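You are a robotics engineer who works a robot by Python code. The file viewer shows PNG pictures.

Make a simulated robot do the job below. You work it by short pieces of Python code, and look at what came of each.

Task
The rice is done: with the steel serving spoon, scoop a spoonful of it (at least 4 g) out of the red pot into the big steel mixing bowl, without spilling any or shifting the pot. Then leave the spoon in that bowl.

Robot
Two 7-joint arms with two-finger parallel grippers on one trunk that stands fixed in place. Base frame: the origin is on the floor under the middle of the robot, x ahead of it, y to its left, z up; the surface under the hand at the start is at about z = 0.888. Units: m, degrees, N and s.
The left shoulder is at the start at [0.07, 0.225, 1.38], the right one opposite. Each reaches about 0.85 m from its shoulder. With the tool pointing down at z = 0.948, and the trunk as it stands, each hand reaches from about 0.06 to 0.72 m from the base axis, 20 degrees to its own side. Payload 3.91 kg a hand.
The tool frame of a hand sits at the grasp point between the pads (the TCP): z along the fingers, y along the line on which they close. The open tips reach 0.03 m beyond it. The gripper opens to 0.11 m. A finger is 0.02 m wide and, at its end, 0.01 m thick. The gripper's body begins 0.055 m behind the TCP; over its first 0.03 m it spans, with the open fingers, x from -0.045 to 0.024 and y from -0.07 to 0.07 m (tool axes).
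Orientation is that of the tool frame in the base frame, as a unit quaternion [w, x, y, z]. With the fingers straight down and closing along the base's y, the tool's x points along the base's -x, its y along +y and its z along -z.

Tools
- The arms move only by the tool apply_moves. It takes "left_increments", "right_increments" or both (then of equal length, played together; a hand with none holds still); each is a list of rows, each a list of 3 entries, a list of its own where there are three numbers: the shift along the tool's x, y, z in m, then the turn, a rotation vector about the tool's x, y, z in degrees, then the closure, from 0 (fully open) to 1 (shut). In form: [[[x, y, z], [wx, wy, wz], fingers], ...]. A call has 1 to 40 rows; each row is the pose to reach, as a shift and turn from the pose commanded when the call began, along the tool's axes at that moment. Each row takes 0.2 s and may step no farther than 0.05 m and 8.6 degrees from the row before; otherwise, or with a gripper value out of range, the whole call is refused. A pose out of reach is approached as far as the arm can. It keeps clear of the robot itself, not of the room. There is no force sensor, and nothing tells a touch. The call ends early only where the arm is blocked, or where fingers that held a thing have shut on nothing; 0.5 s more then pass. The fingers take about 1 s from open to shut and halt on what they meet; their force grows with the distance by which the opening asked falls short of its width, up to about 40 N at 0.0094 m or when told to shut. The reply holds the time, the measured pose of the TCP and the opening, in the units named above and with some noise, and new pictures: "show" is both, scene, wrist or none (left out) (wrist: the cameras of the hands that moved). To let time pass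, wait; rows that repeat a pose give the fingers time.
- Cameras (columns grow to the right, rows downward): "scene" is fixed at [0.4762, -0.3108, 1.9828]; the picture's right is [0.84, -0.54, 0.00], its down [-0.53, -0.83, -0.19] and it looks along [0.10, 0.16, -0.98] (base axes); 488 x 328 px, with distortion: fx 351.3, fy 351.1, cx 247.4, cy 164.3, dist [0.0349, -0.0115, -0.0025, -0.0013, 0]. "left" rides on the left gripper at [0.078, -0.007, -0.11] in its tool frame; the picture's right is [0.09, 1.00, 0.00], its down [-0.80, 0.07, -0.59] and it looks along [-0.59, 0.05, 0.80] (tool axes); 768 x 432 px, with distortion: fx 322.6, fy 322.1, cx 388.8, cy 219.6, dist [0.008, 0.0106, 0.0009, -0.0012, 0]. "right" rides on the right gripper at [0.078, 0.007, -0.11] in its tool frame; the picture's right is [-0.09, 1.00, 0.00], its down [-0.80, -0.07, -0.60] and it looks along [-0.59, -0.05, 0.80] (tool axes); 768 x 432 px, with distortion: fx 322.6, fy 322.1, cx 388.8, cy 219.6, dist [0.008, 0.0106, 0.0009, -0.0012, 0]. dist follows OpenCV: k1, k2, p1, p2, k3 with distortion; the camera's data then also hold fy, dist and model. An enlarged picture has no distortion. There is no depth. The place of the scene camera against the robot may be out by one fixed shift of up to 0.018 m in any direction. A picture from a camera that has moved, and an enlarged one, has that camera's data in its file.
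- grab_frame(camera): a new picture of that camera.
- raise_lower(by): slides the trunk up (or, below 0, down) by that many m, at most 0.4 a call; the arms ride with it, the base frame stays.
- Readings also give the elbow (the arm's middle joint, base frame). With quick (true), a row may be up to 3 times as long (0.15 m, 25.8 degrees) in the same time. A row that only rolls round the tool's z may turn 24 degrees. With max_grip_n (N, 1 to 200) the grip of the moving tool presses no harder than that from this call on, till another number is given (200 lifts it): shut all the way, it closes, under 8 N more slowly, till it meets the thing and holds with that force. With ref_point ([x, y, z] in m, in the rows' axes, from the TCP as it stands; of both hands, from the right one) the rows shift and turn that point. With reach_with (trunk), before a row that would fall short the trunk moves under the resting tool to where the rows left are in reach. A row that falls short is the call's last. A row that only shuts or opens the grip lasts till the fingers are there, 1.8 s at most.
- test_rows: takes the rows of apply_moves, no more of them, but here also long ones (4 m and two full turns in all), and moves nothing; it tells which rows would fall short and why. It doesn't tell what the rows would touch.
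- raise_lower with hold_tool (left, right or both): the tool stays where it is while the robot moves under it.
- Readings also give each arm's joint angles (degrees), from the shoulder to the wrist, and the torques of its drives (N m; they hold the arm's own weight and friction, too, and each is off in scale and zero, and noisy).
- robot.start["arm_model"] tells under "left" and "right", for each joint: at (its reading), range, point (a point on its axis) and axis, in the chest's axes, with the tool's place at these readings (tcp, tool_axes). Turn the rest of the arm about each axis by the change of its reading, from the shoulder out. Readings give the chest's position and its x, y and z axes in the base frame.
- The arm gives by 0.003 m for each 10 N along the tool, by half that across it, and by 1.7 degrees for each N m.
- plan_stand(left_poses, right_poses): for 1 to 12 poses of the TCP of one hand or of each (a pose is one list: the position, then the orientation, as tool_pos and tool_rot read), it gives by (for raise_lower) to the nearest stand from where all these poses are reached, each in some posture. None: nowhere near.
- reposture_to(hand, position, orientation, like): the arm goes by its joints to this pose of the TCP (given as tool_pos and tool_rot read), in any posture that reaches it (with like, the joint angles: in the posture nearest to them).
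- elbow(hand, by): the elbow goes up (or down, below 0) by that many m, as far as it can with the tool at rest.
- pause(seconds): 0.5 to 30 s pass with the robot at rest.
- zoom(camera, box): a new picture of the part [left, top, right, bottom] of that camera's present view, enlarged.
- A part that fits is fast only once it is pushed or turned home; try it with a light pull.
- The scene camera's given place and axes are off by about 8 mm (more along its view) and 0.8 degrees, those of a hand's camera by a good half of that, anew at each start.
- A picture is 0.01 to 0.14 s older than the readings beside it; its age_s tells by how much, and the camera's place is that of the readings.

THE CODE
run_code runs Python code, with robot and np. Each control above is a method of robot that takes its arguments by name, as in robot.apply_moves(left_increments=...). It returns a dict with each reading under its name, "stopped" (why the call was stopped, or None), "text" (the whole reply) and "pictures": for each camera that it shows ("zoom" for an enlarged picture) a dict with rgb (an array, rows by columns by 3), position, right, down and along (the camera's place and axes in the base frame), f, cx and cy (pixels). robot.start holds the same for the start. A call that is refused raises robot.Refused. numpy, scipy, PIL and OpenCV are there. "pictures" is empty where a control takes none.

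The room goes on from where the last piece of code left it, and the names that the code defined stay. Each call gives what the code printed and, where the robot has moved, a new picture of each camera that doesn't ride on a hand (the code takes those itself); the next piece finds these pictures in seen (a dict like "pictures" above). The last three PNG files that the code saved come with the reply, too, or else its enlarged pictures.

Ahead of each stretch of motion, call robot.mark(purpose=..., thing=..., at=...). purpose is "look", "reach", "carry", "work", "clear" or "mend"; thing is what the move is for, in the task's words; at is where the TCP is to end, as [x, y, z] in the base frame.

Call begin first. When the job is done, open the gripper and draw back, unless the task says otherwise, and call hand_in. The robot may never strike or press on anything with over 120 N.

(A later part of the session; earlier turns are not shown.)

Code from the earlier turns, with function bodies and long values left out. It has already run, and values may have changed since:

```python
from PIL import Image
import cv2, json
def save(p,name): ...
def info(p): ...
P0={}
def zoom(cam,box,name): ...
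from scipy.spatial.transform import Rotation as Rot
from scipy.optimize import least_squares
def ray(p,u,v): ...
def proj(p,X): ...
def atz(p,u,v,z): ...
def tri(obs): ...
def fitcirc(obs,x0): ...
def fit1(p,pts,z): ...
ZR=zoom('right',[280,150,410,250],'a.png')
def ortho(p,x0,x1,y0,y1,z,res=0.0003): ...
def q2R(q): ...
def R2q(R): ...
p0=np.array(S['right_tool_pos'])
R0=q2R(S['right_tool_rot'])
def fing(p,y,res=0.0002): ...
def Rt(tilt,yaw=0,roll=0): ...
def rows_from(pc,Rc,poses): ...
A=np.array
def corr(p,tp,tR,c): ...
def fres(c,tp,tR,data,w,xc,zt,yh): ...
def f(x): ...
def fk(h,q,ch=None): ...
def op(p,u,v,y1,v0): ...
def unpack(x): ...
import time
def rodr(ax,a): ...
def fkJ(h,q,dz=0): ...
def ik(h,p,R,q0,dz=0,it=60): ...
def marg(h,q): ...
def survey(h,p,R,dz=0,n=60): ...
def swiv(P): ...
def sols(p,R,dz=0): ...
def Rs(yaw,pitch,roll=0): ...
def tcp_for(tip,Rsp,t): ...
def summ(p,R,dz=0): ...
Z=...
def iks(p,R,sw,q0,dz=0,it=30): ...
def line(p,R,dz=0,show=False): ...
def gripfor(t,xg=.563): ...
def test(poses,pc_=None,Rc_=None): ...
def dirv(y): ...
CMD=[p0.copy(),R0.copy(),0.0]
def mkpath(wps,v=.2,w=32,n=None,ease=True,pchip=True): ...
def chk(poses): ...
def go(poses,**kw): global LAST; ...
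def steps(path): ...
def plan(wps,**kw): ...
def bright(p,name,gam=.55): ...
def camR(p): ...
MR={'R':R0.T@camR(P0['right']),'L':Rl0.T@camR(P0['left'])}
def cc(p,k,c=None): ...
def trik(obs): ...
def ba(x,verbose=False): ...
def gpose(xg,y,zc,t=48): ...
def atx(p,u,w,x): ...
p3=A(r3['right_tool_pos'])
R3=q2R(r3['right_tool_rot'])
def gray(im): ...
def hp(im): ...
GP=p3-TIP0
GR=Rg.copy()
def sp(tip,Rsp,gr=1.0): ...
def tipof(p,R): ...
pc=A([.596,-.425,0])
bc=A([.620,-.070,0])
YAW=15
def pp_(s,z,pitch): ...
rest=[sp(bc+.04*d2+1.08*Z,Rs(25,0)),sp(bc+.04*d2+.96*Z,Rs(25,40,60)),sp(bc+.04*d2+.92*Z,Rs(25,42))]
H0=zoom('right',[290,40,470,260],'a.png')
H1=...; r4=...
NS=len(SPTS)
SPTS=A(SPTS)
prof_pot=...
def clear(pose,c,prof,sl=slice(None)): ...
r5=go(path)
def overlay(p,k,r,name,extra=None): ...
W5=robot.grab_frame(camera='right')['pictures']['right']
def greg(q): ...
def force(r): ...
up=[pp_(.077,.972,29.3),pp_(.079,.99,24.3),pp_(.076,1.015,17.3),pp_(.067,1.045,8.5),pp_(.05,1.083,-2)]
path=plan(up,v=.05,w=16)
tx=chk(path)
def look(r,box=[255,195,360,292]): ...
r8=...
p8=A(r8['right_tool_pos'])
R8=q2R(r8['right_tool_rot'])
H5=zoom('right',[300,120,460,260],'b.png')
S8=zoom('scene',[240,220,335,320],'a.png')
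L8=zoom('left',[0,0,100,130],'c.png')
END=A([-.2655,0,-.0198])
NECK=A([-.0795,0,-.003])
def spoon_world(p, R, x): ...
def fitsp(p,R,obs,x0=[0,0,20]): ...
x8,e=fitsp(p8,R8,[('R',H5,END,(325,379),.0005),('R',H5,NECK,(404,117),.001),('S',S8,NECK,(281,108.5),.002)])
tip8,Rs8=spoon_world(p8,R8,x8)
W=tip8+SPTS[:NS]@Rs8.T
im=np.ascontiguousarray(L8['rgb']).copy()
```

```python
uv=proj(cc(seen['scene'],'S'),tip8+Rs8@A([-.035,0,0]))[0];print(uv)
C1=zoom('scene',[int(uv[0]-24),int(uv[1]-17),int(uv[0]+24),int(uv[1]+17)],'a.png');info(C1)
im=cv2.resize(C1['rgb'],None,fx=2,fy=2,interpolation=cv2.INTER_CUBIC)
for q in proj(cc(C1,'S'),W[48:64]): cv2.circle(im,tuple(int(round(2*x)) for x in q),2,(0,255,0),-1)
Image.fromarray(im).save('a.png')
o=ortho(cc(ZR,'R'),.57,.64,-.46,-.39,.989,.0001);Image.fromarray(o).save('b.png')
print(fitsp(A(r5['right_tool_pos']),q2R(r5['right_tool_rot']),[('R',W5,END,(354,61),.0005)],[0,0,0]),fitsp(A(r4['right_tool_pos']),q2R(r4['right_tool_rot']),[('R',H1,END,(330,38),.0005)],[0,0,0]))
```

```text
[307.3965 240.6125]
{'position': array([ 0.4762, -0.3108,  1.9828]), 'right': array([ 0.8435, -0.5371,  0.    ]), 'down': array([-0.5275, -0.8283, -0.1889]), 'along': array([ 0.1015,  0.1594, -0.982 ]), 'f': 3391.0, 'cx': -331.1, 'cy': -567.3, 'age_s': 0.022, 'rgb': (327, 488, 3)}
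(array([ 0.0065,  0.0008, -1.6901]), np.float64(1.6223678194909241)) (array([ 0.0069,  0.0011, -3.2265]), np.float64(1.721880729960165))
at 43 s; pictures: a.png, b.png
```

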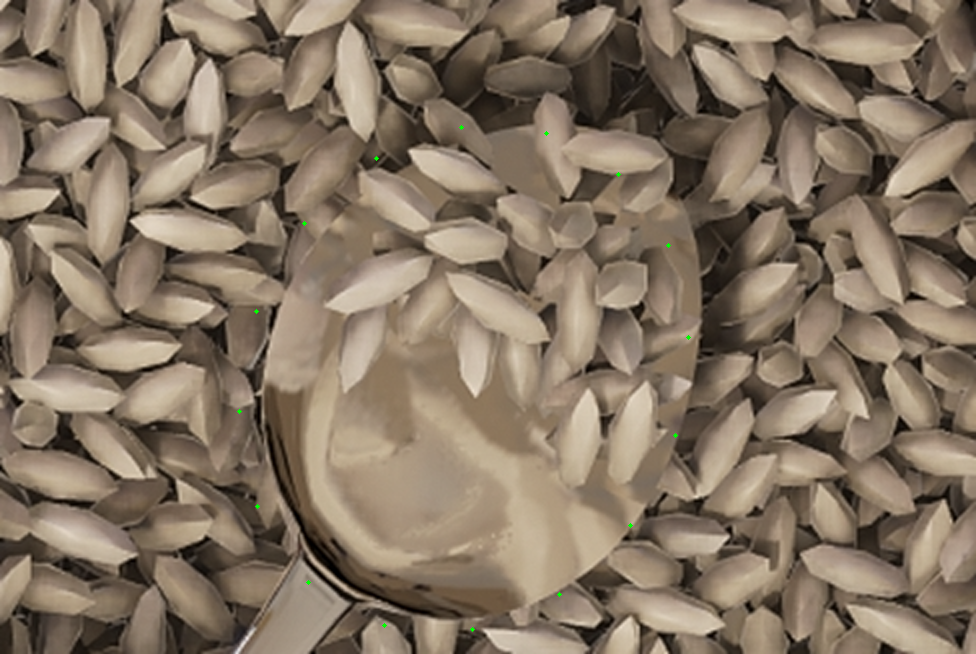

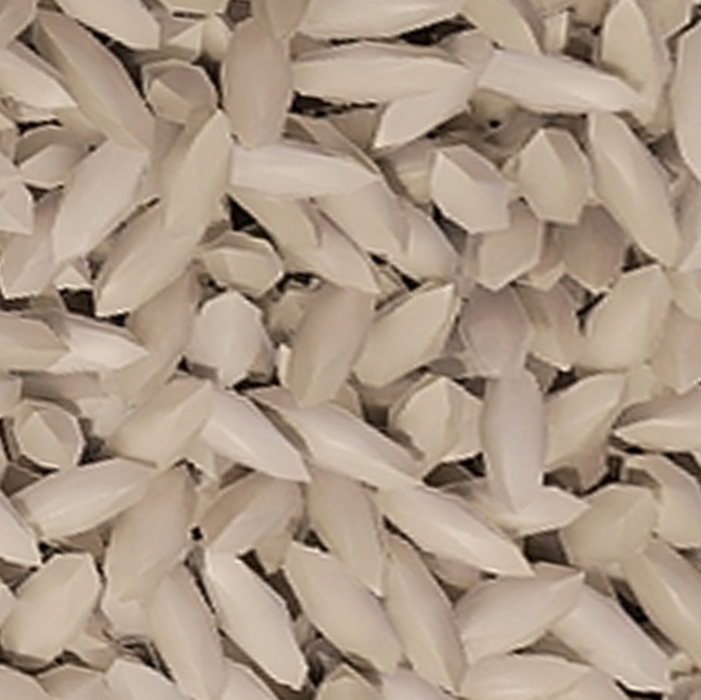

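```python
GP_old,GR_old=GP.copy(),GR.copy()
def setgrip(p,R,tip,Rsp):
    global GP,GR,SPTS
    T=(SPTS[NS:]-GP)@GR
    GP=Rsp.T@(p-tip);GR=Rsp.T@R;SPTS[NS:]=GP+T@GR.T
setgrip(p8,R8,tip8,Rs8);print(GP,tipof(*CMD[:2])[0])
lev=[pp_(.044,1.026,19.5),pp_(.05,1.06,9),pp_(.05,1.098,-4)]
path=plan(lev[:1],v=.03,w=8)
for yw in [25,40,55]:
    dd=dirv(yw);print(yw,chk(path+lev[1:]+[sp(bc+.04*dd+1.095*Z,Rs(yw,-4)),sp(bc+.04*dd+.96*Z,Rs(yw,40,60)),sp(bc+.04*dd+.92*Z,Rs(yw,42))]))
print(len(path),[clear(ps,pc,prof_pot) for ps in path+lev])
if 'every' in chk(path+lev[1:]):
    robot.mark(purpose='mend',thing='level the spoonful of rice over the pot',at=list(map(float,lev[-1][0])))
    r9=go(path)
    H6=zoom('right',[300,120,460,260],'b.png')
    Image.fromarray(np.hstack([H5['rgb'][:,180:570],H6['rgb'][:,180:570]])).save('b.png')
    look(r9)
```

```text
[-0.1975 -0.0007  0.0016] [ 0.6333 -0.415   0.9995]
25 every row is in reach
40 every row is in reach
55 every row is in reach
6 [(0.0122, 84), (0.0146, 85), (0.0171, 84), (0.0196, 84), (0.0221, 84), (0.0231, 85), (0.0231, 85), (0.0309, 86), (0.0303, 127)]
clock: 44.5
left_tool_pos: [0.4995, 0.1112, 1.3599]
left_tool_rot: [-0.001, 0.0, 1.0, 0.001]
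left_opening: 0.1102
left_joint angles: [142.4, 16.6, -123.2, 84.6, -83.4, 50.2, 145.8]
left_joint torques: [14.05, -1.17, 4.83, -5.52, 0.12, 0.25, -0.08]
left_elbow: [0.256, 0.2962, 1.6025]
right_tool_pos: [0.4607, -0.4618, 1.0953]
right_tool_rot: [0.462, -0.116, 0.877, 0.06]
right_opening: 0.0129
right_joint angles: [-37.7, 48.4, 41.4, 110.1, -46.7, -2.9, 53.6]
right_joint torques: [3.19, 10.71, 7.56, 4.73, 1.47, 0.48, -0.07]
right_elbow: [-0.0348, -0.4568, 1.2195]
right joints allow a turn about the tool's z of: [130.0, -230.0]
trunk travel left (down, up): [-0.875, 0.065]
chest position: [0.0033, -0.0022, 1.3796]
chest axes: [[1.0, 0.0, -0.0032], [0.0, 1.0, 0.0017], [0.0032, -0.0017, 1.0]]
err [0.0014 0.0005 0.0019] [-0.2125  0.3623  0.0104]
at 44 s; pictures: scene, b.png, a.png
```

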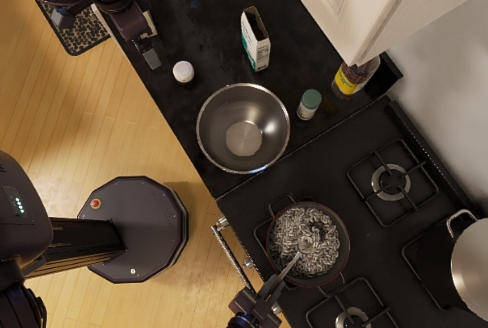

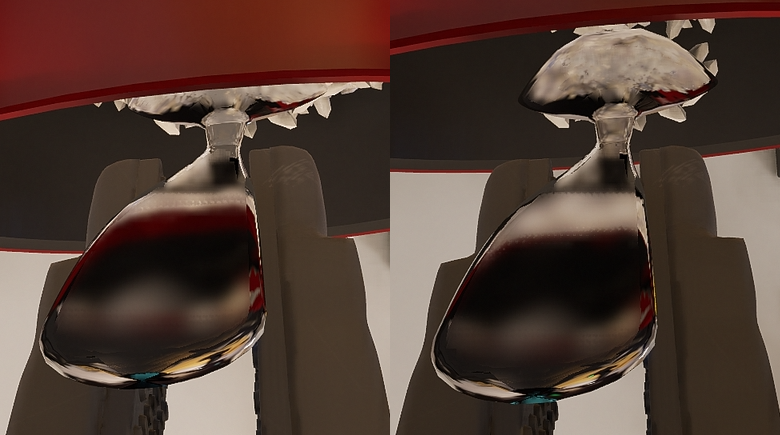

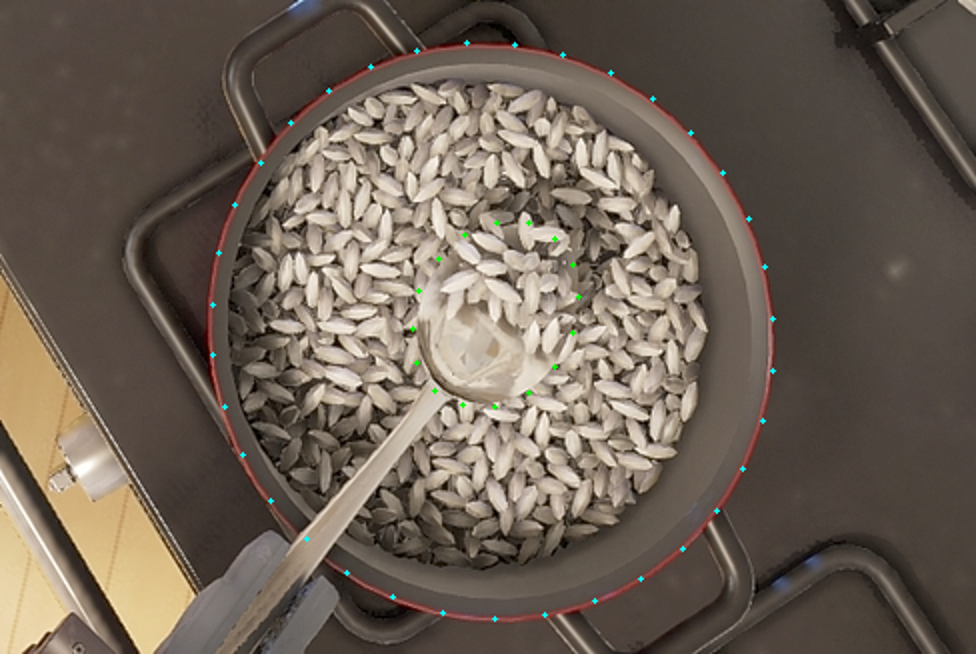

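```python
path=plan(lev[1:2],v=.04,w=10)
if 'every' in chk(path+lev[2:]):
    robot.mark(purpose='mend',thing='level the spoonful of rice over the pot',at=list(map(float,lev[-1][0])))
    r10=go(path)
    H7=zoom('right',[300,120,460,260],'b.png');time.sleep(2);H8=zoom('right',[300,120,460,260],'b.png')
    Image.fromarray(np.hstack([H6['rgb'][:,180:570],H7['rgb'][:,180:570],H8['rgb'][:,180:570]])).save('b.png')
    look(r10)
```

```text
clock: 46.4
left_tool_pos: [0.4993, 0.1113, 1.3599]
left_tool_rot: [-0.001, 0.0, 1.0, 0.001]
left_opening: 0.1102
left_joint angles: [142.4, 16.6, -123.2, 84.6, -83.4, 50.2, 145.8]
left_joint torques: [14.31, -1.08, 4.94, -5.45, 0.2, 0.2, -0.12]
left_elbow: [0.2557, 0.2925, 1.6024]
right_tool_pos: [0.4565, -0.4629, 1.0936]
right_tool_rot: [0.544, -0.11, 0.829, 0.072]
right_opening: 0.0129
right_joint angles: [-37.9, 40.4, 40.9, 109.2, -40.0, 4.8, 45.1]
right_joint torques: [2.52, 10.25, 7.06, 5.13, 1.51, 0.69, -0.03]
right_elbow: [-0.0543, -0.4275, 1.1961]
right joints allow a turn about the tool's z of: [140.0, -230.0]
trunk travel left (down, up): [-0.875, 0.065]
chest position: [0.003, -0.002, 1.3796]
chest axes: [[1.0, 0.0, -0.003], [0.0, 1.0, 0.0016], [0.003, -0.0016, 1.0]]
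err [0.0002 0.0003 0.0012] [ 0.0076 -0.0954  0.1054]
at 47 s; pictures: scene, b.png, a.png
```

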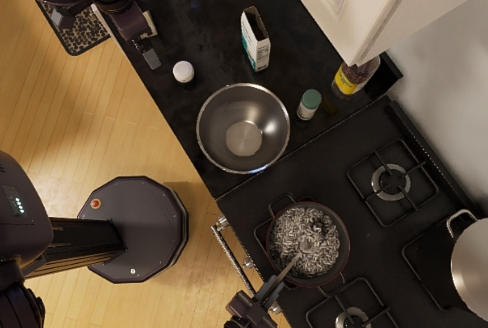

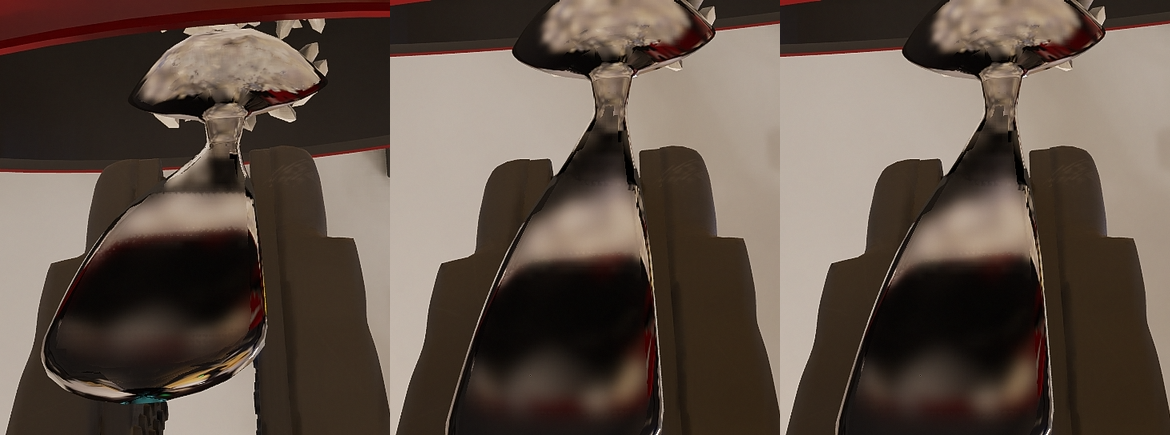

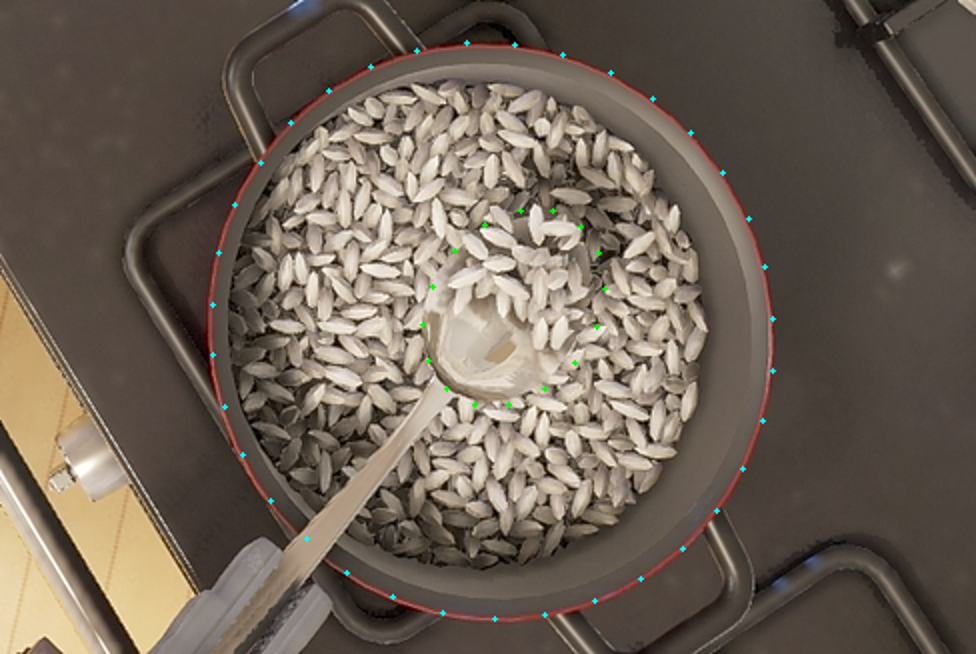

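```python
H9=zoom('right',[280,100,480,330],'b.png');bright(H9,'b.png',.6)
H10=zoom('right',[300,230,420,310],'c.png');bright(H10,'c.png',.5)
S10=zoom('scene',[225,240,320,328],'a.png');Image.fromarray(cv2.resize((255*(S10['rgb']/255.)**.5).astype(np.uint8),None,fx=2,fy=2,interpolation=cv2.INTER_CUBIC)).save('a.png')
```

```text
at 47 s; pictures: b.png, c.png, a.png
```

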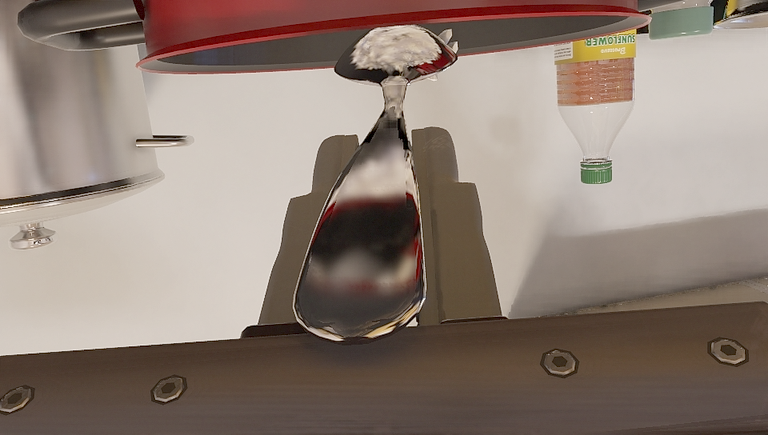

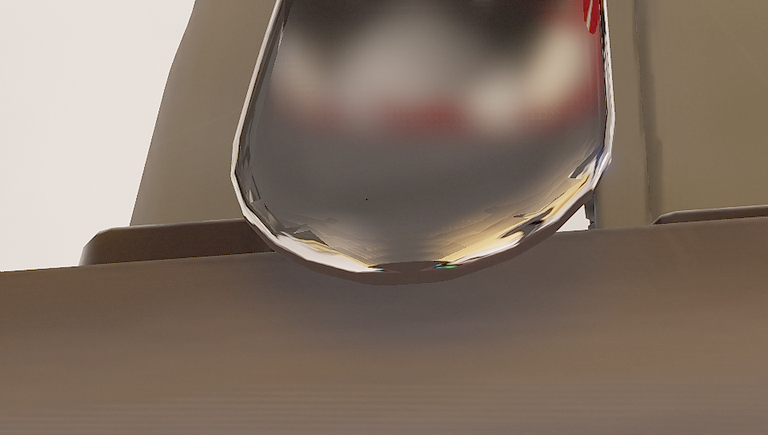

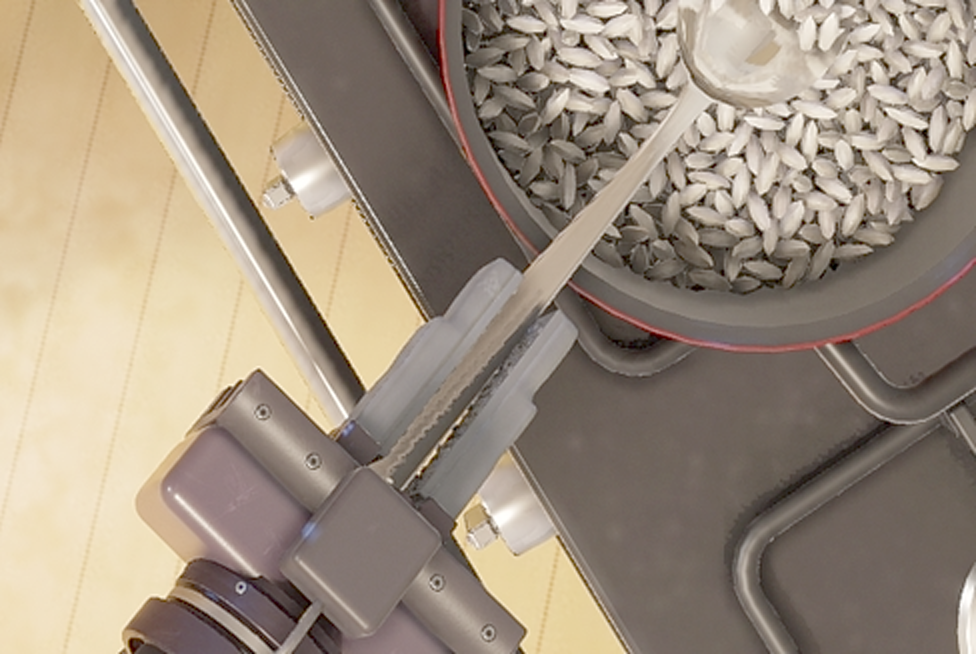

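```python
CT=A([.078,.007,-.11])
def toolof(p):
    R=camR(p)@MR['R'].T;U,_,Vt=np.linalg.svd(R);R=U@Vt;return p['position']-R@(R0.T@(P0['right']['position']-p0)),R
def tray(p,u,v):
    tp,tR=toolof(p);o,dd=ray(cc(p,'R'),u,v);return tR.T@(o-tp),tR.T@dd
def bywidth(p,a,b,w):
    o,da=tray(p,*a);_,db=tray(p,*b);m=(da+db);m[1]=0;m/=np.linalg.norm(m);da=da/(da@m);db=db/(db@m);k=w/abs(db[1]-da[1]);return o+k*(da+db)/2
print('H0 widest',bywidth(H0,(259,78),(405,68),.0175),'H0 expected',R3.T@(A([.474,.1213,.915])-p3))
print('H5 widest',bywidth(H5,(219,340),(446,318),.0175))
Xw=bywidth(H10,(231,178),(612,155),.0175);print('H10 widest',Xw)
for n,uv in [('end lower',(408,262)),('end upper',(408,284)),('body edge',(408,241))]:
    o,dd=tray(H10,*uv);print(n,[(o+dd*(x-o[0])/dd[0]).round(4).tolist() for x in [.022,.024,.026,.028,.03]])
tp,tR=toolof(H9)
x10,e=fitsp(tp,tR,[('R',H9,END,(352,338),.0005),('R',H9,NECK,(394,80),.001),('S',S10,NECK,(353,43),.002)],[0,0,6]);print(x10,e)
tip10,Rs10=spoon_world(tp,tR,x10);print(tip10,Rot.from_matrix(Rs10).as_euler('ZYX',degrees=True))
for X_ in [END,A([-.18,0,-.0115]),A([-.17,0,-.0102]),NECK]: print(tR.T@(tip10+Rs10@X_-tp))
```

```text
H0 widest [ 0.0668  0.0007 -0.0333] H0 expected [ 0.068   0.0008 -0.0332]
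H5 widest [ 0.0381  0.0003 -0.0536]
H10 widest [ 0.029  -0.     -0.0559]
end lower [[0.022, -0.0016, -0.055], [0.024, -0.0012, -0.057], [0.026, -0.0008, -0.0589], [0.028, -0.0004, -0.0608], [0.03, -0.0, -0.0628]]
end upper [[0.022, -0.0015, -0.0565], [0.024, -0.0011, -0.0584], [0.026, -0.0007, -0.0602], [0.028, -0.0004, -0.0621], [0.03, 0.0, -0.064]]
body edge [[0.022, -0.0017, -0.0536], [0.024, -0.0013, -0.0556], [0.026, -0.0009, -0.0576], [0.028, -0.0005, -0.0596], [0.03, -0.0001, -0.0615]]
[ 0.     -0.0013  6.2307] 1.8878551785413646
[ 0.6411 -0.4116  1.0413] [15.0863 15.2268 -0.0956]
[ 0.03    0.0007 -0.0628]
[0.0095 0.0007 0.0206]
[0.0067 0.0007 0.0303]
[-0.0135  0.0007  0.1188]
at 47 s; pictures: none, as the robot has not moved
```

```python
setgrip(tp,tR,tip10,Rs10)
prof_pot=A([[np.interp(z,[.93,1.045],[.093,.1]),z] for z in np.linspace(.93,1.045,60)]+[[r_,1.045] for r_ in np.linspace(.1,.108,5)])
def zu(L): return np.interp(L,[.08,.1,.17,.24,.267],[-.006,-.004,-.012,-.0213,-.0213])
s_,pt=.038,25.;Rq=Rs(0,pt)
Ls=np.linspace(.1,.2,1001);Q=np.c_[-Ls,0*Ls,zu(Ls)]@Rq.T;i=np.abs(Q[:,0]+s_+.1).argmin();zt=1.045-Q[i,2];print(Ls[i],zt)
lay=pp_(s_,zt,pt)
path=plan([lay],v=.035,w=10);print(len(path),[(clear(ps,pc,prof_pot,slice(0,NS)),clear(ps,pc,prof_pot,slice(NS,None))) for ps in path])
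if 'every' in chk(path):
    robot.mark(purpose='mend',thing='rest the spoon in the red pot to grip it anew',at=list(map(float,lay[0])))
    r11=go(path)
    H11=zoom('right',[280,100,480,330],'b.png');bright(H11,'b.png',.6)
    H12=zoom('right',[320,115,450,205],'c.png');bright(H12,'c.png',.6)
    S11=zoom('scene',[240,220,335,320],'a.png');Image.fromarray(cv2.resize((255*(S11['rgb']/255.)**.6).astype(np.uint8),None,fx=2,fy=2,interpolation=cv2.INTER_CUBIC)).save('a.png')
```

```text
0.1479 0.9910813780080177
8 [((0.0229, 84), (0.0292, 3)), ((0.0193, 84), (0.0268, 3)), ((0.0156, 84), (0.0243, 3)), ((0.0119, 84), (0.022, 3)), ((0.0083, 84), (0.02, 3)), ((0.005, 85), (0.0183, 3)), ((0.0023, 87), (0.0171, 3)), ((0.0013, 87), (0.0168, 3))]
clock: 48.6
left_tool_pos: [0.4992, 0.1113, 1.36]
left_tool_rot: [-0.001, 0.0, 1.0, 0.001]
left_opening: 0.1102
left_joint angles: [142.4, 16.6, -123.2, 84.7, -83.4, 50.2, 145.8]
left_joint torques: [14.66, -0.04, 4.74, -5.17, 0.14, 0.23, -0.06]
left_elbow: [0.2561, 0.2946, 1.6055]
right_tool_pos: [0.4596, -0.4624, 1.0772]
right_tool_rot: [0.472, -0.115, 0.872, 0.06]
right_opening: 0.0129
right_joint angles: [-37.2, 46.4, 39.2, 108.5, -44.4, -2.1, 50.0]
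right_joint torques: [4.18, 11.49, 6.82, 4.83, 1.39, 0.48, 0.02]
right_elbow: [-0.035, -0.4523, 1.2117]
right joints allow a turn about the tool's z of: [140.0, -230.0]
trunk travel left (down, up): [-0.875, 0.065]
chest position: [0.003, -0.0021, 1.3796]
chest axes: [[1.0, 0.0, -0.003], [0.0, 1.0, 0.0017], [0.003, -0.0017, 1.0]]
err [0.0006 0.     0.0013] [-0.1805 -0.1947 -0.0955]
at 49 s; pictures: scene, b.png, c.png, a.png
```

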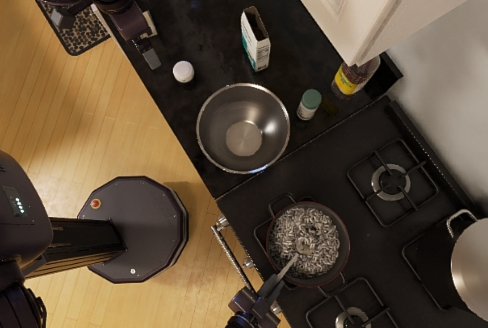

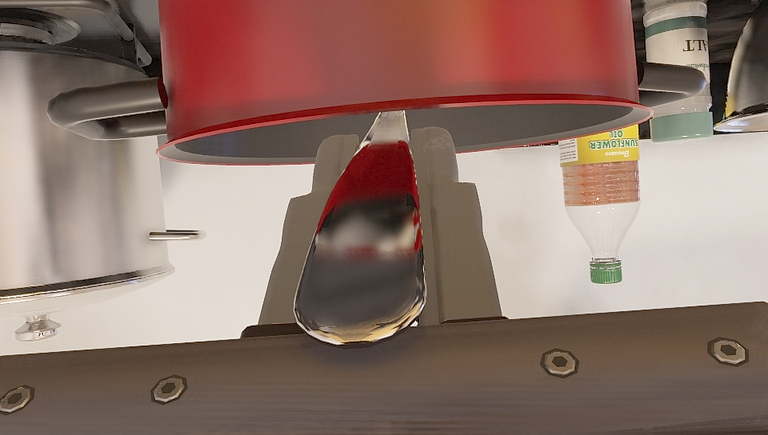

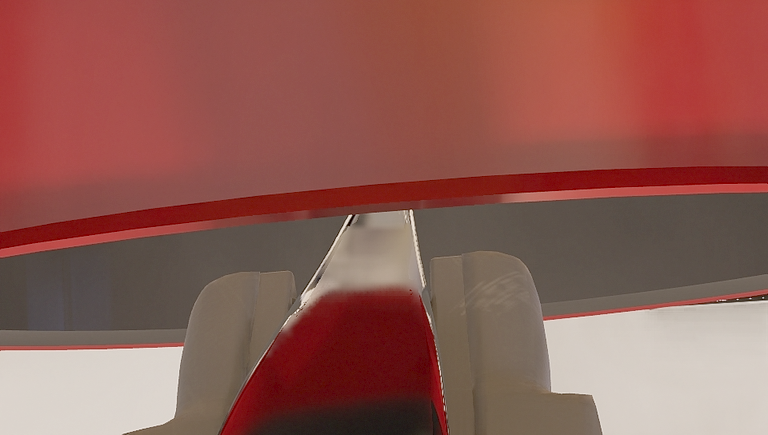

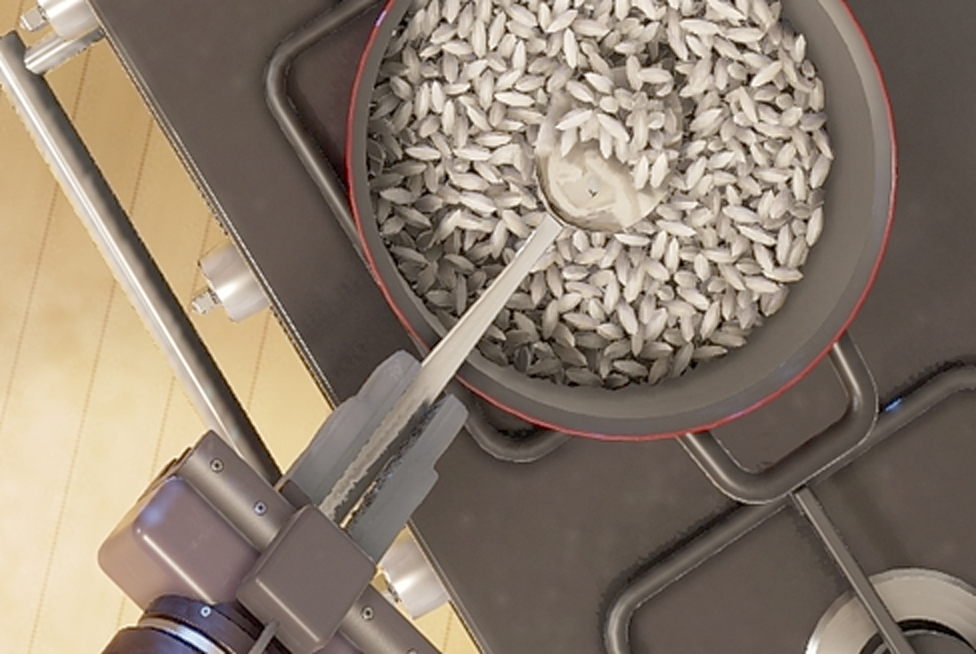

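```python
robot.mark(purpose='mend',thing='grip the spoon anew near its neck',at=list(map(float,CMD[0])))
r12=go([(CMD[0],CMD[1],.74)])
H13=zoom('right',[280,100,480,330],'b.png');bright(H13,'b.png',.6)
S12=zoom('scene',[240,220,335,320],'a.png');Image.fromarray(cv2.resize((255*(S12['rgb']/255.)**.6).astype(np.uint8),None,fx=2,fy=2,interpolation=cv2.INTER_CUBIC)).save('a.png')
```

```text
clock: 49.6
left_tool_pos: [0.4992, 0.1114, 1.36]
left_tool_rot: [-0.001, 0.0, 1.0, 0.001]
left_opening: 0.1102
left_joint angles: [142.4, 16.6, -123.2, 84.6, -83.4, 50.2, 145.8]
left_joint torques: [14.27, -1.15, 4.87, -5.88, 0.16, 0.21, -0.12]
left_elbow: [0.2561, 0.2946, 1.6055]
right_tool_pos: [0.4595, -0.4623, 1.0773]
right_tool_rot: [0.471, -0.116, 0.873, 0.061]
right_opening: 0.0287
right_joint angles: [-37.2, 46.6, 39.2, 108.5, -44.5, -2.1, 50.1]
right_joint torques: [2.81, 10.44, 6.67, 4.14, 1.15, 0.38, -0.03]
right_elbow: [-0.0365, -0.451, 1.2127]
right joints allow a turn about the tool's z of: [140.0, -230.0]
trunk travel left (down, up): [-0.875, 0.065]
chest position: [0.0029, -0.0019, 1.3796]
chest axes: [[1.0, 0.0, -0.0029], [0.0, 1.0, 0.0015], [0.0029, -0.0015, 1.0]]
err [0.0005 0.0001 0.0014] [-0.1546 -0.0347  0.0523]
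at 51 s; pictures: scene, b.png, a.png
```

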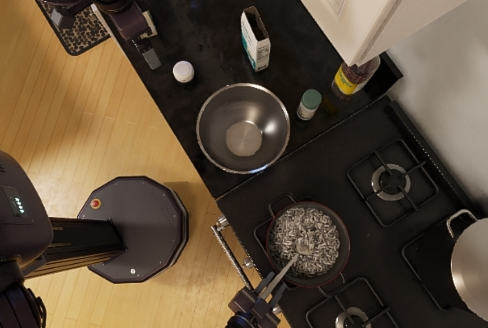

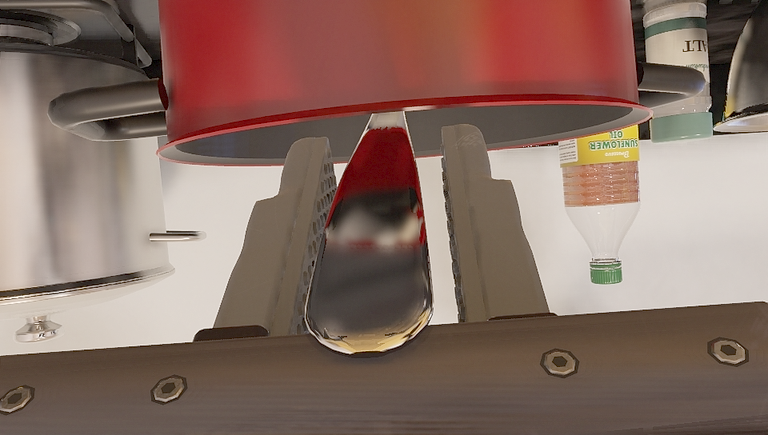

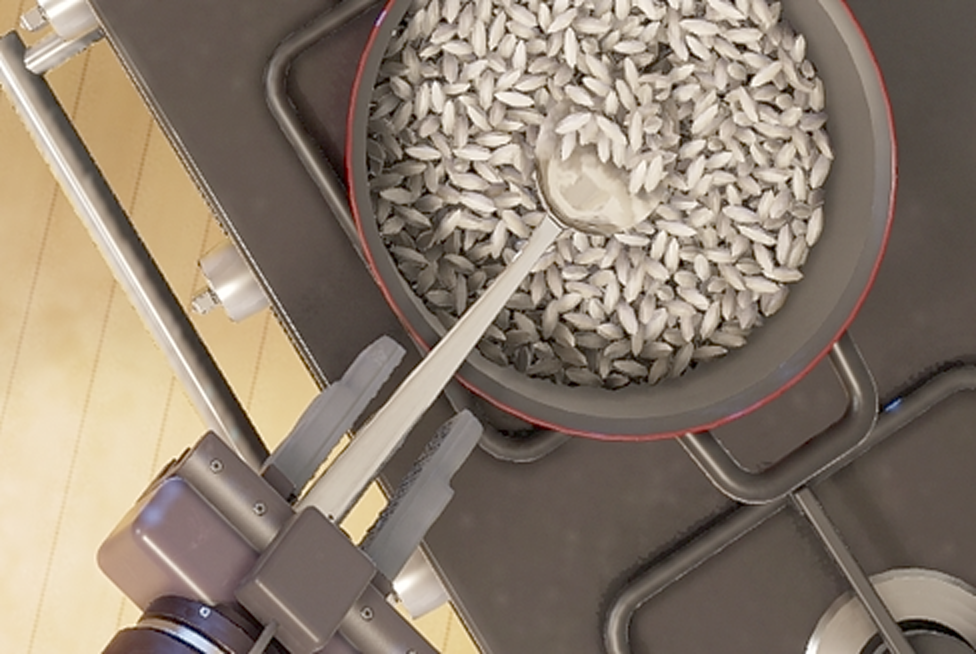

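```python
tp,tR=toolof(H13)
x12,e=fitsp(tp,tR,[('R',H13,END,(366,353),.0005),('S',S12,NECK,(279,110),.002)],[0,0,1]);print(x12,e,bywidth(H13,(304,317),(434,305),.0175))
tipL,RsL=tipof(*lay[:2]);tipL=tipL+[0,0,-.003];RsL=Rs(YAW,26.3)
def corner_pose(x,z,t,gr,tip=None,Rsp=None):
    tip=tipL if tip is None else tip;Rsp=RsL if Rsp is None else Rsp
    R=Rsp@Rt(t);return tip+Rsp@A([x,0,z])-.03*R[:,2]-.01*R[:,0],R,gr
FP=A([[xx,yy*w_,zz] for zz in np.linspace(.03,-.055,35) for xx in [-.01,.01] for yy in [-1,1] for w_ in [.014,.025 if zz>.01 else .033]])
def fclear(ps,c=pc,prof=prof_pot):
    W=ps[0]+FP@ps[1].T;rz=np.c_[np.linalg.norm(W[:,:2]-c[:2],axis=1),W[:,2]];return round(float(np.linalg.norm(rz[:,None]-prof[None],axis=2).min()),4)
wp=[corner_pose(-.152,.002,68,.74),corner_pose(-.122,.0,50,.74),corner_pose(-.108,-.0145,45,.76)]
path=plan(wp[:2],v=.05,w=20);print(len(path),[fclear(ps) for ps in path+wp[2:]]);tx=chk(path+wp[2:]);print(tx)
if 'every' in tx:
    robot.mark(purpose='mend',thing='grip the spoon anew near its neck',at=list(map(float,wp[-1][0])))
    r13=go(path)
    H14=zoom('right',[280,20,480,270],'b.png');bright(H14,'b.png',.6)
    S13=zoom('scene',[240,220,335,320],'a.png');Image.fromarray(cv2.resize((255*(S13['rgb']/255.)**.6).astype(np.uint8),None,fx=2,fy=2,interpolation=cv2.INTER_CUBIC)).save('a.png')
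    L13=zoom('left',[0,50,100,130],'c.png')
```

```text
[-0.0001  0.0027 -0.1457] 1.8223120569368854 [ 0.0271  0.0011 -0.0554]
15 [0.0158, 0.0143, 0.0126, 0.0117, 0.0121, 0.0125, 0.0123, 0.0119, 0.0125, 0.0139, 0.016, 0.0181, 0.0199, 0.0211, 0.0214, 0.0193]
every row is in reach
clock: 58.0
left_tool_pos: [0.4991, 0.1113, 1.3602]
left_tool_rot: [-0.001, 0.0, 1.0, 0.001]
left_opening: 0.1102
left_joint angles: [142.5, 16.8, -123.0, 85.0, -83.4, 50.2, 146.0]
left_joint torques: [14.04, -1.02, 4.81, -5.64, 0.12, 0.26, -0.1]
left_elbow: [0.2549, 0.2958, 1.6025]
right_tool_pos: [0.5227, -0.4426, 1.0755]
right_tool_rot: [0.203, -0.129, 0.97, 0.027]
right_opening: 0.0287
right_joint angles: [24.1, 68.5, -17.1, 90.4, -74.0, -15.7, 76.8]
right_joint torques: [10.66, 13.77, 7.88, 2.09, 0.8, 0.0, -0.03]
right_elbow: [0.1368, -0.5037, 1.2788]
right joints allow a turn about the tool's z of: [100.0, -250.0]
trunk travel left (down, up): [-0.875, 0.065]
chest position: [0.0062, -0.0026, 1.3801]
chest axes: [[1.0, 0.0001, -0.0038], [-0.0001, 1.0, 0.0017], [0.0038, -0.0017, 1.0]]
err [-0.0016  0.0016  0.0019] [-0.0152  0.0576  0.1507]
at 58 s; pictures: scene, b.png, a.png, c.png
```

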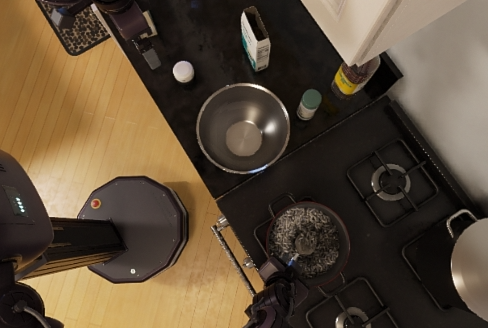

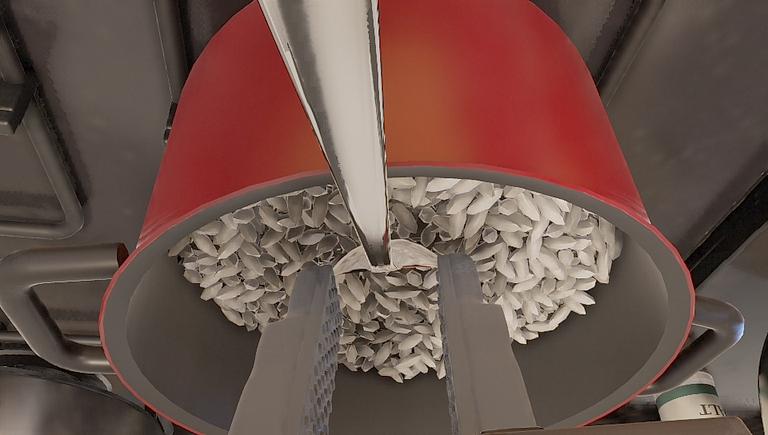

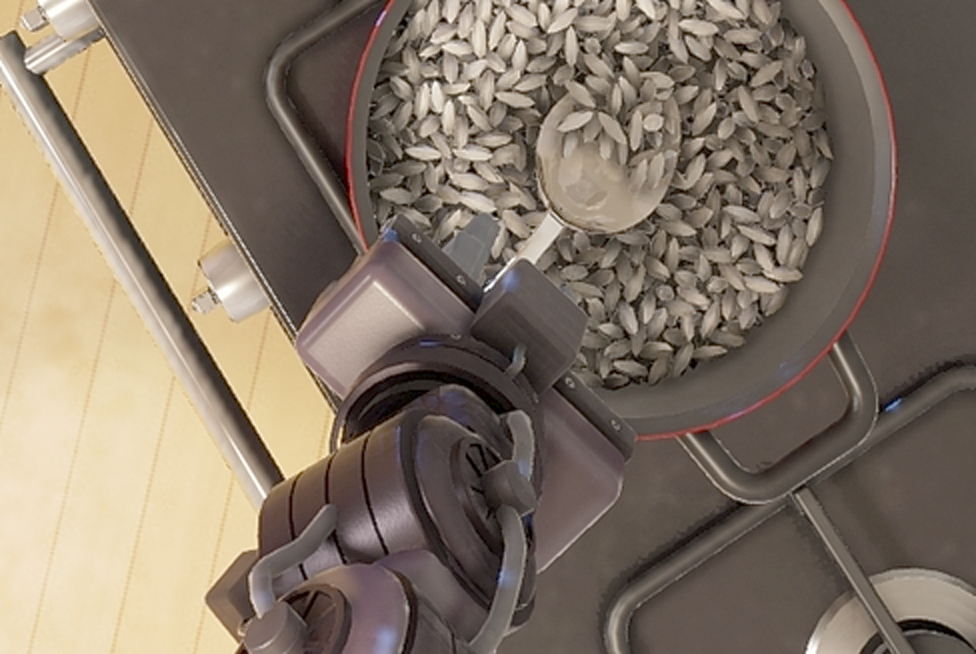

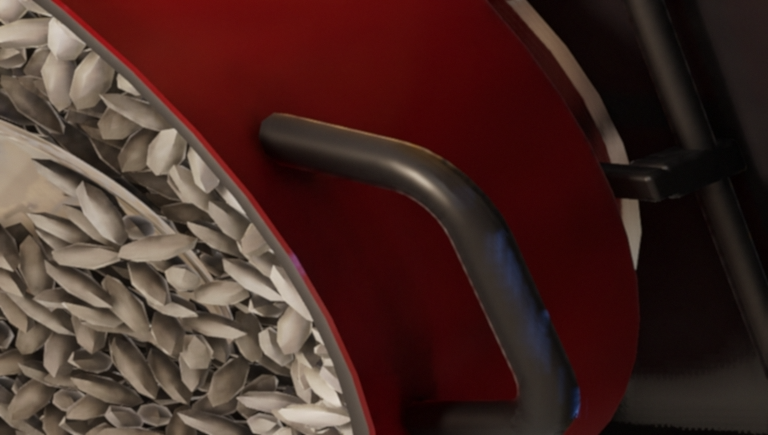

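```python
Xn,e=tri([(cc(H14,'R'),384,269),(cc(S13,'S'),280,110)]);print(Xn,e,tipL+RsL@NECK,RsL.T@(Xn-tipL))
o,dd=ray(cc(H14,'R'),384,269);Xn2=o+dd*((Xn-o)@dd);print(RsL.T@(Xn2-tipL))
tp,tR=toolof(H14)
Xh=tp+tR@bywidth(H14,(258,0),(380,0),.0168);print(RsL.T@(Xh-tipL))
W13=robot.grab_frame(camera='right')['pictures']['right'];im=np.ascontiguousarray(H14['rgb']).copy()
for uv in proj(cc(H14,'R'),tipL+SPTS[48:NS]@RsL.T): cv2.circle(im,tuple(int(round(x)) for x in uv),1,(0,255,0),-1)
Image.fromarray(im).save('b.png')
for t in [45,50]:
    gp=corner_pose(-.108,-.0145,t,.76);setgrip(gp[0],gp[1],tipL,RsL)
    for yw in [15,30,45,60]:
        dd=dirv(yw)
        for roll in [80,-80]:
            print(t,yw,roll,chk([gp,pp_(.045,1.03,15),pp_(.05,1.095,-4),sp(bc+.04*dd+1.09*Z,Rs(yw,-4)),sp(bc+.03*dd+.985*Z,Rs(yw,45,roll)),sp(bc+.05*dd+.92*Z,Rs(yw,38))])[:130])
```

```text
[ 0.5633 -0.4371  1.0187] [0.001, 0.001] [ 0.5626 -0.434   1.0206] [-0.0787 -0.0032 -0.0048]
[-0.0787 -0.0022 -0.0049]
[-0.208  -0.0002 -0.0156]
45 15 80 every row is in reach
45 15 -80 every row is in reach
45 30 80 every row is in reach
45 30 -80 every row is in reach
45 45 80 every row is in reach
45 45 -80 every row is in reach
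45 60 80 every row is in reach
45 60 -80 every row is in reach
50 15 80 every row is in reach
50 15 -80 every row is in reach
50 30 80 every row is in reach
50 30 -80 every row is in reach
50 45 80 every row is in reach
50 45 -80 every row is in reach
50 60 80 every row is in reach
50 60 -80 every row is in reach
at 58 s; pictures: scene, b.png
```

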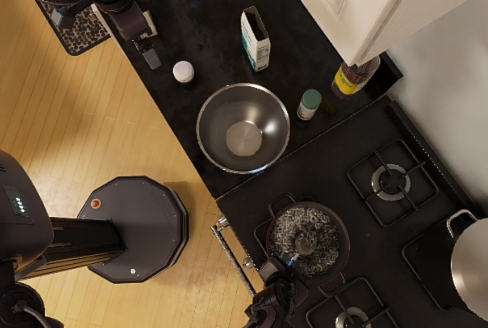

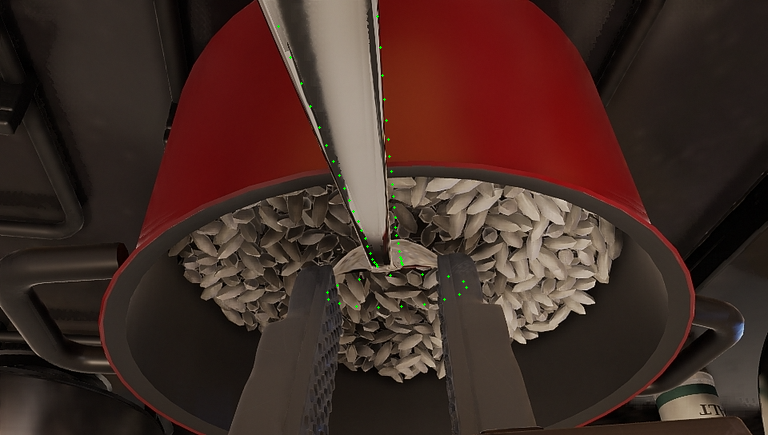

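```python
RsN=Rs(14.1,26.8);tipN=Xn2-RsN@NECK
gp=corner_pose(-.108,-.0145,45,.77,tipN,RsN);gp=(gp[0]+[.0005,-.0007,-.0015],gp[1],gp[2])
path=plan([gp],n=4)+[(gp[0],gp[1],1.0)];print([fclear(ps) for ps in path])
robot.mark(purpose='mend',thing='grip the spoon anew near its neck',at=list(map(float,gp[0])))
r14=go(path)
H15=zoom('right',[280,0,480,270],'b.png');bright(H15,'b.png',.6)
S14=zoom('scene',[260,210,350,290],'a.png');Image.fromarray(cv2.resize((255*(S14['rgb']/255.)**.6).astype(np.uint8),None,fx=2,fy=2,interpolation=cv2.INTER_CUBIC)).save('a.png')
```

```text
[0.02, 0.0176, 0.0173, 0.0173, 0.0173]
clock: 60.5
left_tool_pos: [0.4994, 0.1113, 1.36]
left_tool_rot: [-0.001, 0.0, 1.0, 0.001]
left_opening: 0.1102
left_joint angles: [142.4, 16.8, -123.0, 85.1, -83.4, 50.1, 146.1]
left_joint torques: [14.33, -0.43, 4.84, -5.67, 0.11, 0.24, -0.08]
left_elbow: [0.2569, 0.2919, 1.6041]
right_tool_pos: [0.5326, -0.4448, 1.0531]
right_tool_rot: [0.159, -0.122, 0.98, 0.02]
right_opening: 0.0079
right_joint angles: [36.4, 65.7, -30.8, 83.0, -76.4, -17.1, 77.1]
right_joint torques: [12.45, 11.56, 7.23, 2.21, 0.38, -0.1, 0.01]
right_elbow: [0.1629, -0.494, 1.2823]
right joints allow a turn about the tool's z of: [100.0, -250.0]
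trunk travel left (down, up): [-0.875, 0.065]
chest position: [0.006, -0.0023, 1.3806]
chest axes: [[1.0, 0.0, -0.004], [0.0, 1.0, 0.0016], [0.004, -0.0016, 1.0]]
err [-0.0014 -0.0006  0.0019] [ 0.0797 -0.2214  0.0962]
at 62 s; pictures: scene, b.png, a.png
```

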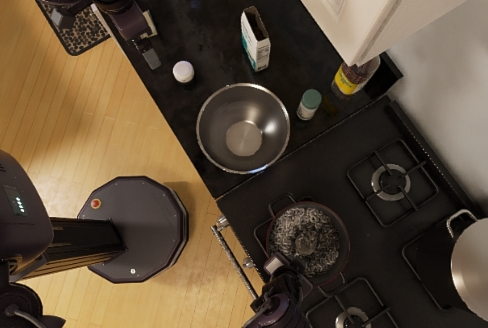

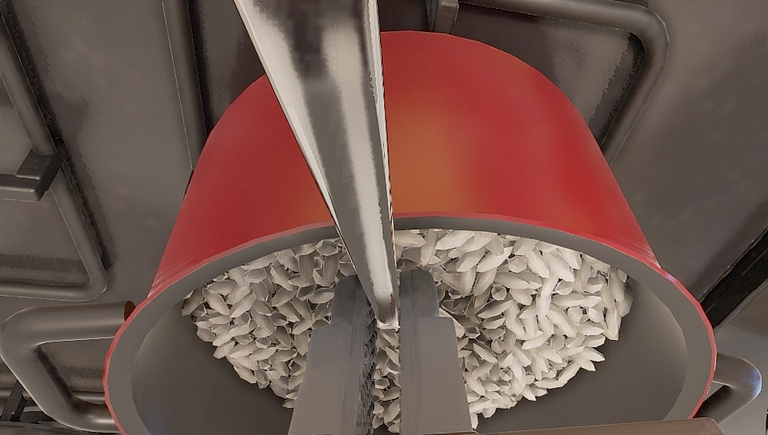

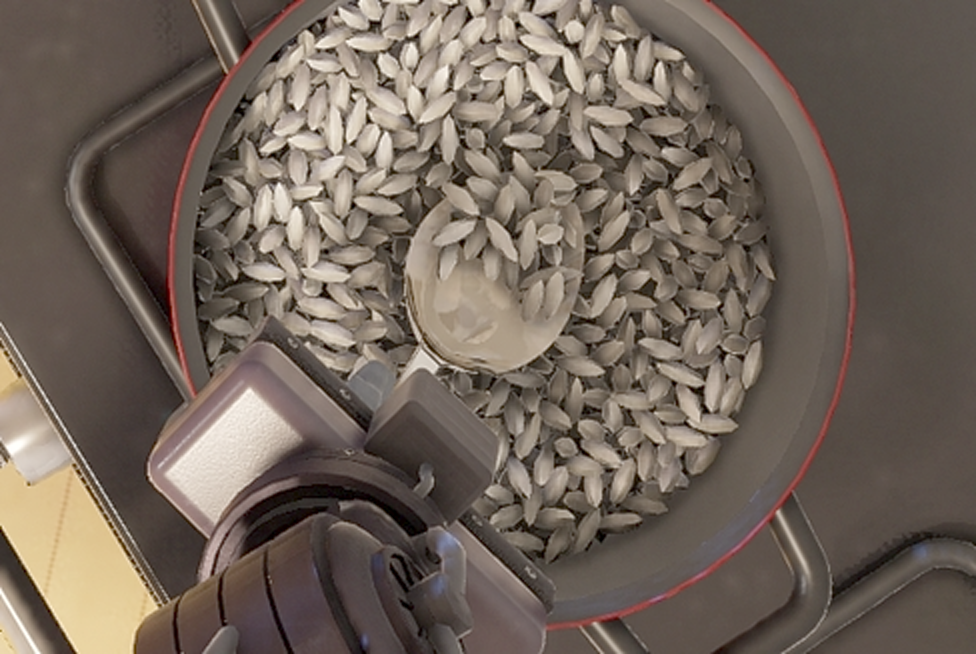

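```python
tp,tR=toolof(H15);setgrip(tp,tR,tipN,RsN);print(GP,tipof(*CMD[:2])[0])
up=[pp_(.039,1.005,24.5),pp_(.045,1.05,12),pp_(.05,1.108,-6)]
path=plan(up,v=.06,w=18);print(len(path),[clear(ps,pc,prof_pot) for ps in path]);tx=chk(path);print(tx)
if 'every' in tx:
    robot.mark(purpose='carry',thing='spoonful of rice',at=list(map(float,up[-1][0])))
    r15=go(path)
    H16=zoom('right',[280,0,480,270],'b.png')
    Image.fromarray(np.hstack([H15['rgb'][:,180:570],H16['rgb'][:,180:570]])).save('b.png')
    look(r15)
    overlay(zoom('left',[0,70,120,200],'c.png'),'L',r15,'c.png')
```

```text
[-0.1244 -0.      0.0149] [ 0.6351 -0.4196  0.9816]
15 [(0.0002, 86), (0.0033, 86), (0.0095, 85), (0.0149, 84), (0.0188, 84), (0.0218, 84), (0.0243, 84), (0.0269, 85), (0.0296, 84), (0.0316, 88), (0.0331, 88), (0.0342, 90), (0.0346, 90), (0.0348, 91), (0.0348, 92)]
every row is in reach
clock: 68.9
left_tool_pos: [0.4994, 0.1112, 1.36]
left_tool_rot: [-0.001, 0.0, 1.0, 0.001]
left_opening: 0.1102
left_joint angles: [142.4, 16.7, -123.1, 84.8, -83.4, 50.2, 145.9]
left_joint torques: [14.35, -0.64, 4.64, -5.18, 0.17, 0.23, -0.09]
left_elbow: [0.256, 0.2966, 1.6033]
right_tool_pos: [0.5236, -0.4451, 1.1116]
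right_tool_rot: [0.427, -0.121, 0.894, 0.057]
right_opening: 0.0079
right_joint angles: [14.2, 100.7, -43.1, 107.5, -8.6, 3.0, 89.4]
right_joint torques: [8.8, 14.89, 8.09, -0.88, 1.64, -0.06, 0.01]
right_elbow: [0.0731, -0.5218, 1.4213]
right joints allow a turn about the tool's z of: [80.0, -290.0]
trunk travel left (down, up): [-0.875, 0.065]
chest position: [0.0055, -0.0025, 1.3789]
chest axes: [[1.0, 0.0, -0.0036], [0.0, 1.0, 0.0019], [0.0036, -0.0019, 1.0]]
err [ 0.0003 -0.0006  0.0017] [-0.1087  0.0721  0.0371]
at 69 s; pictures: scene, b.png, a.png, c.png
```

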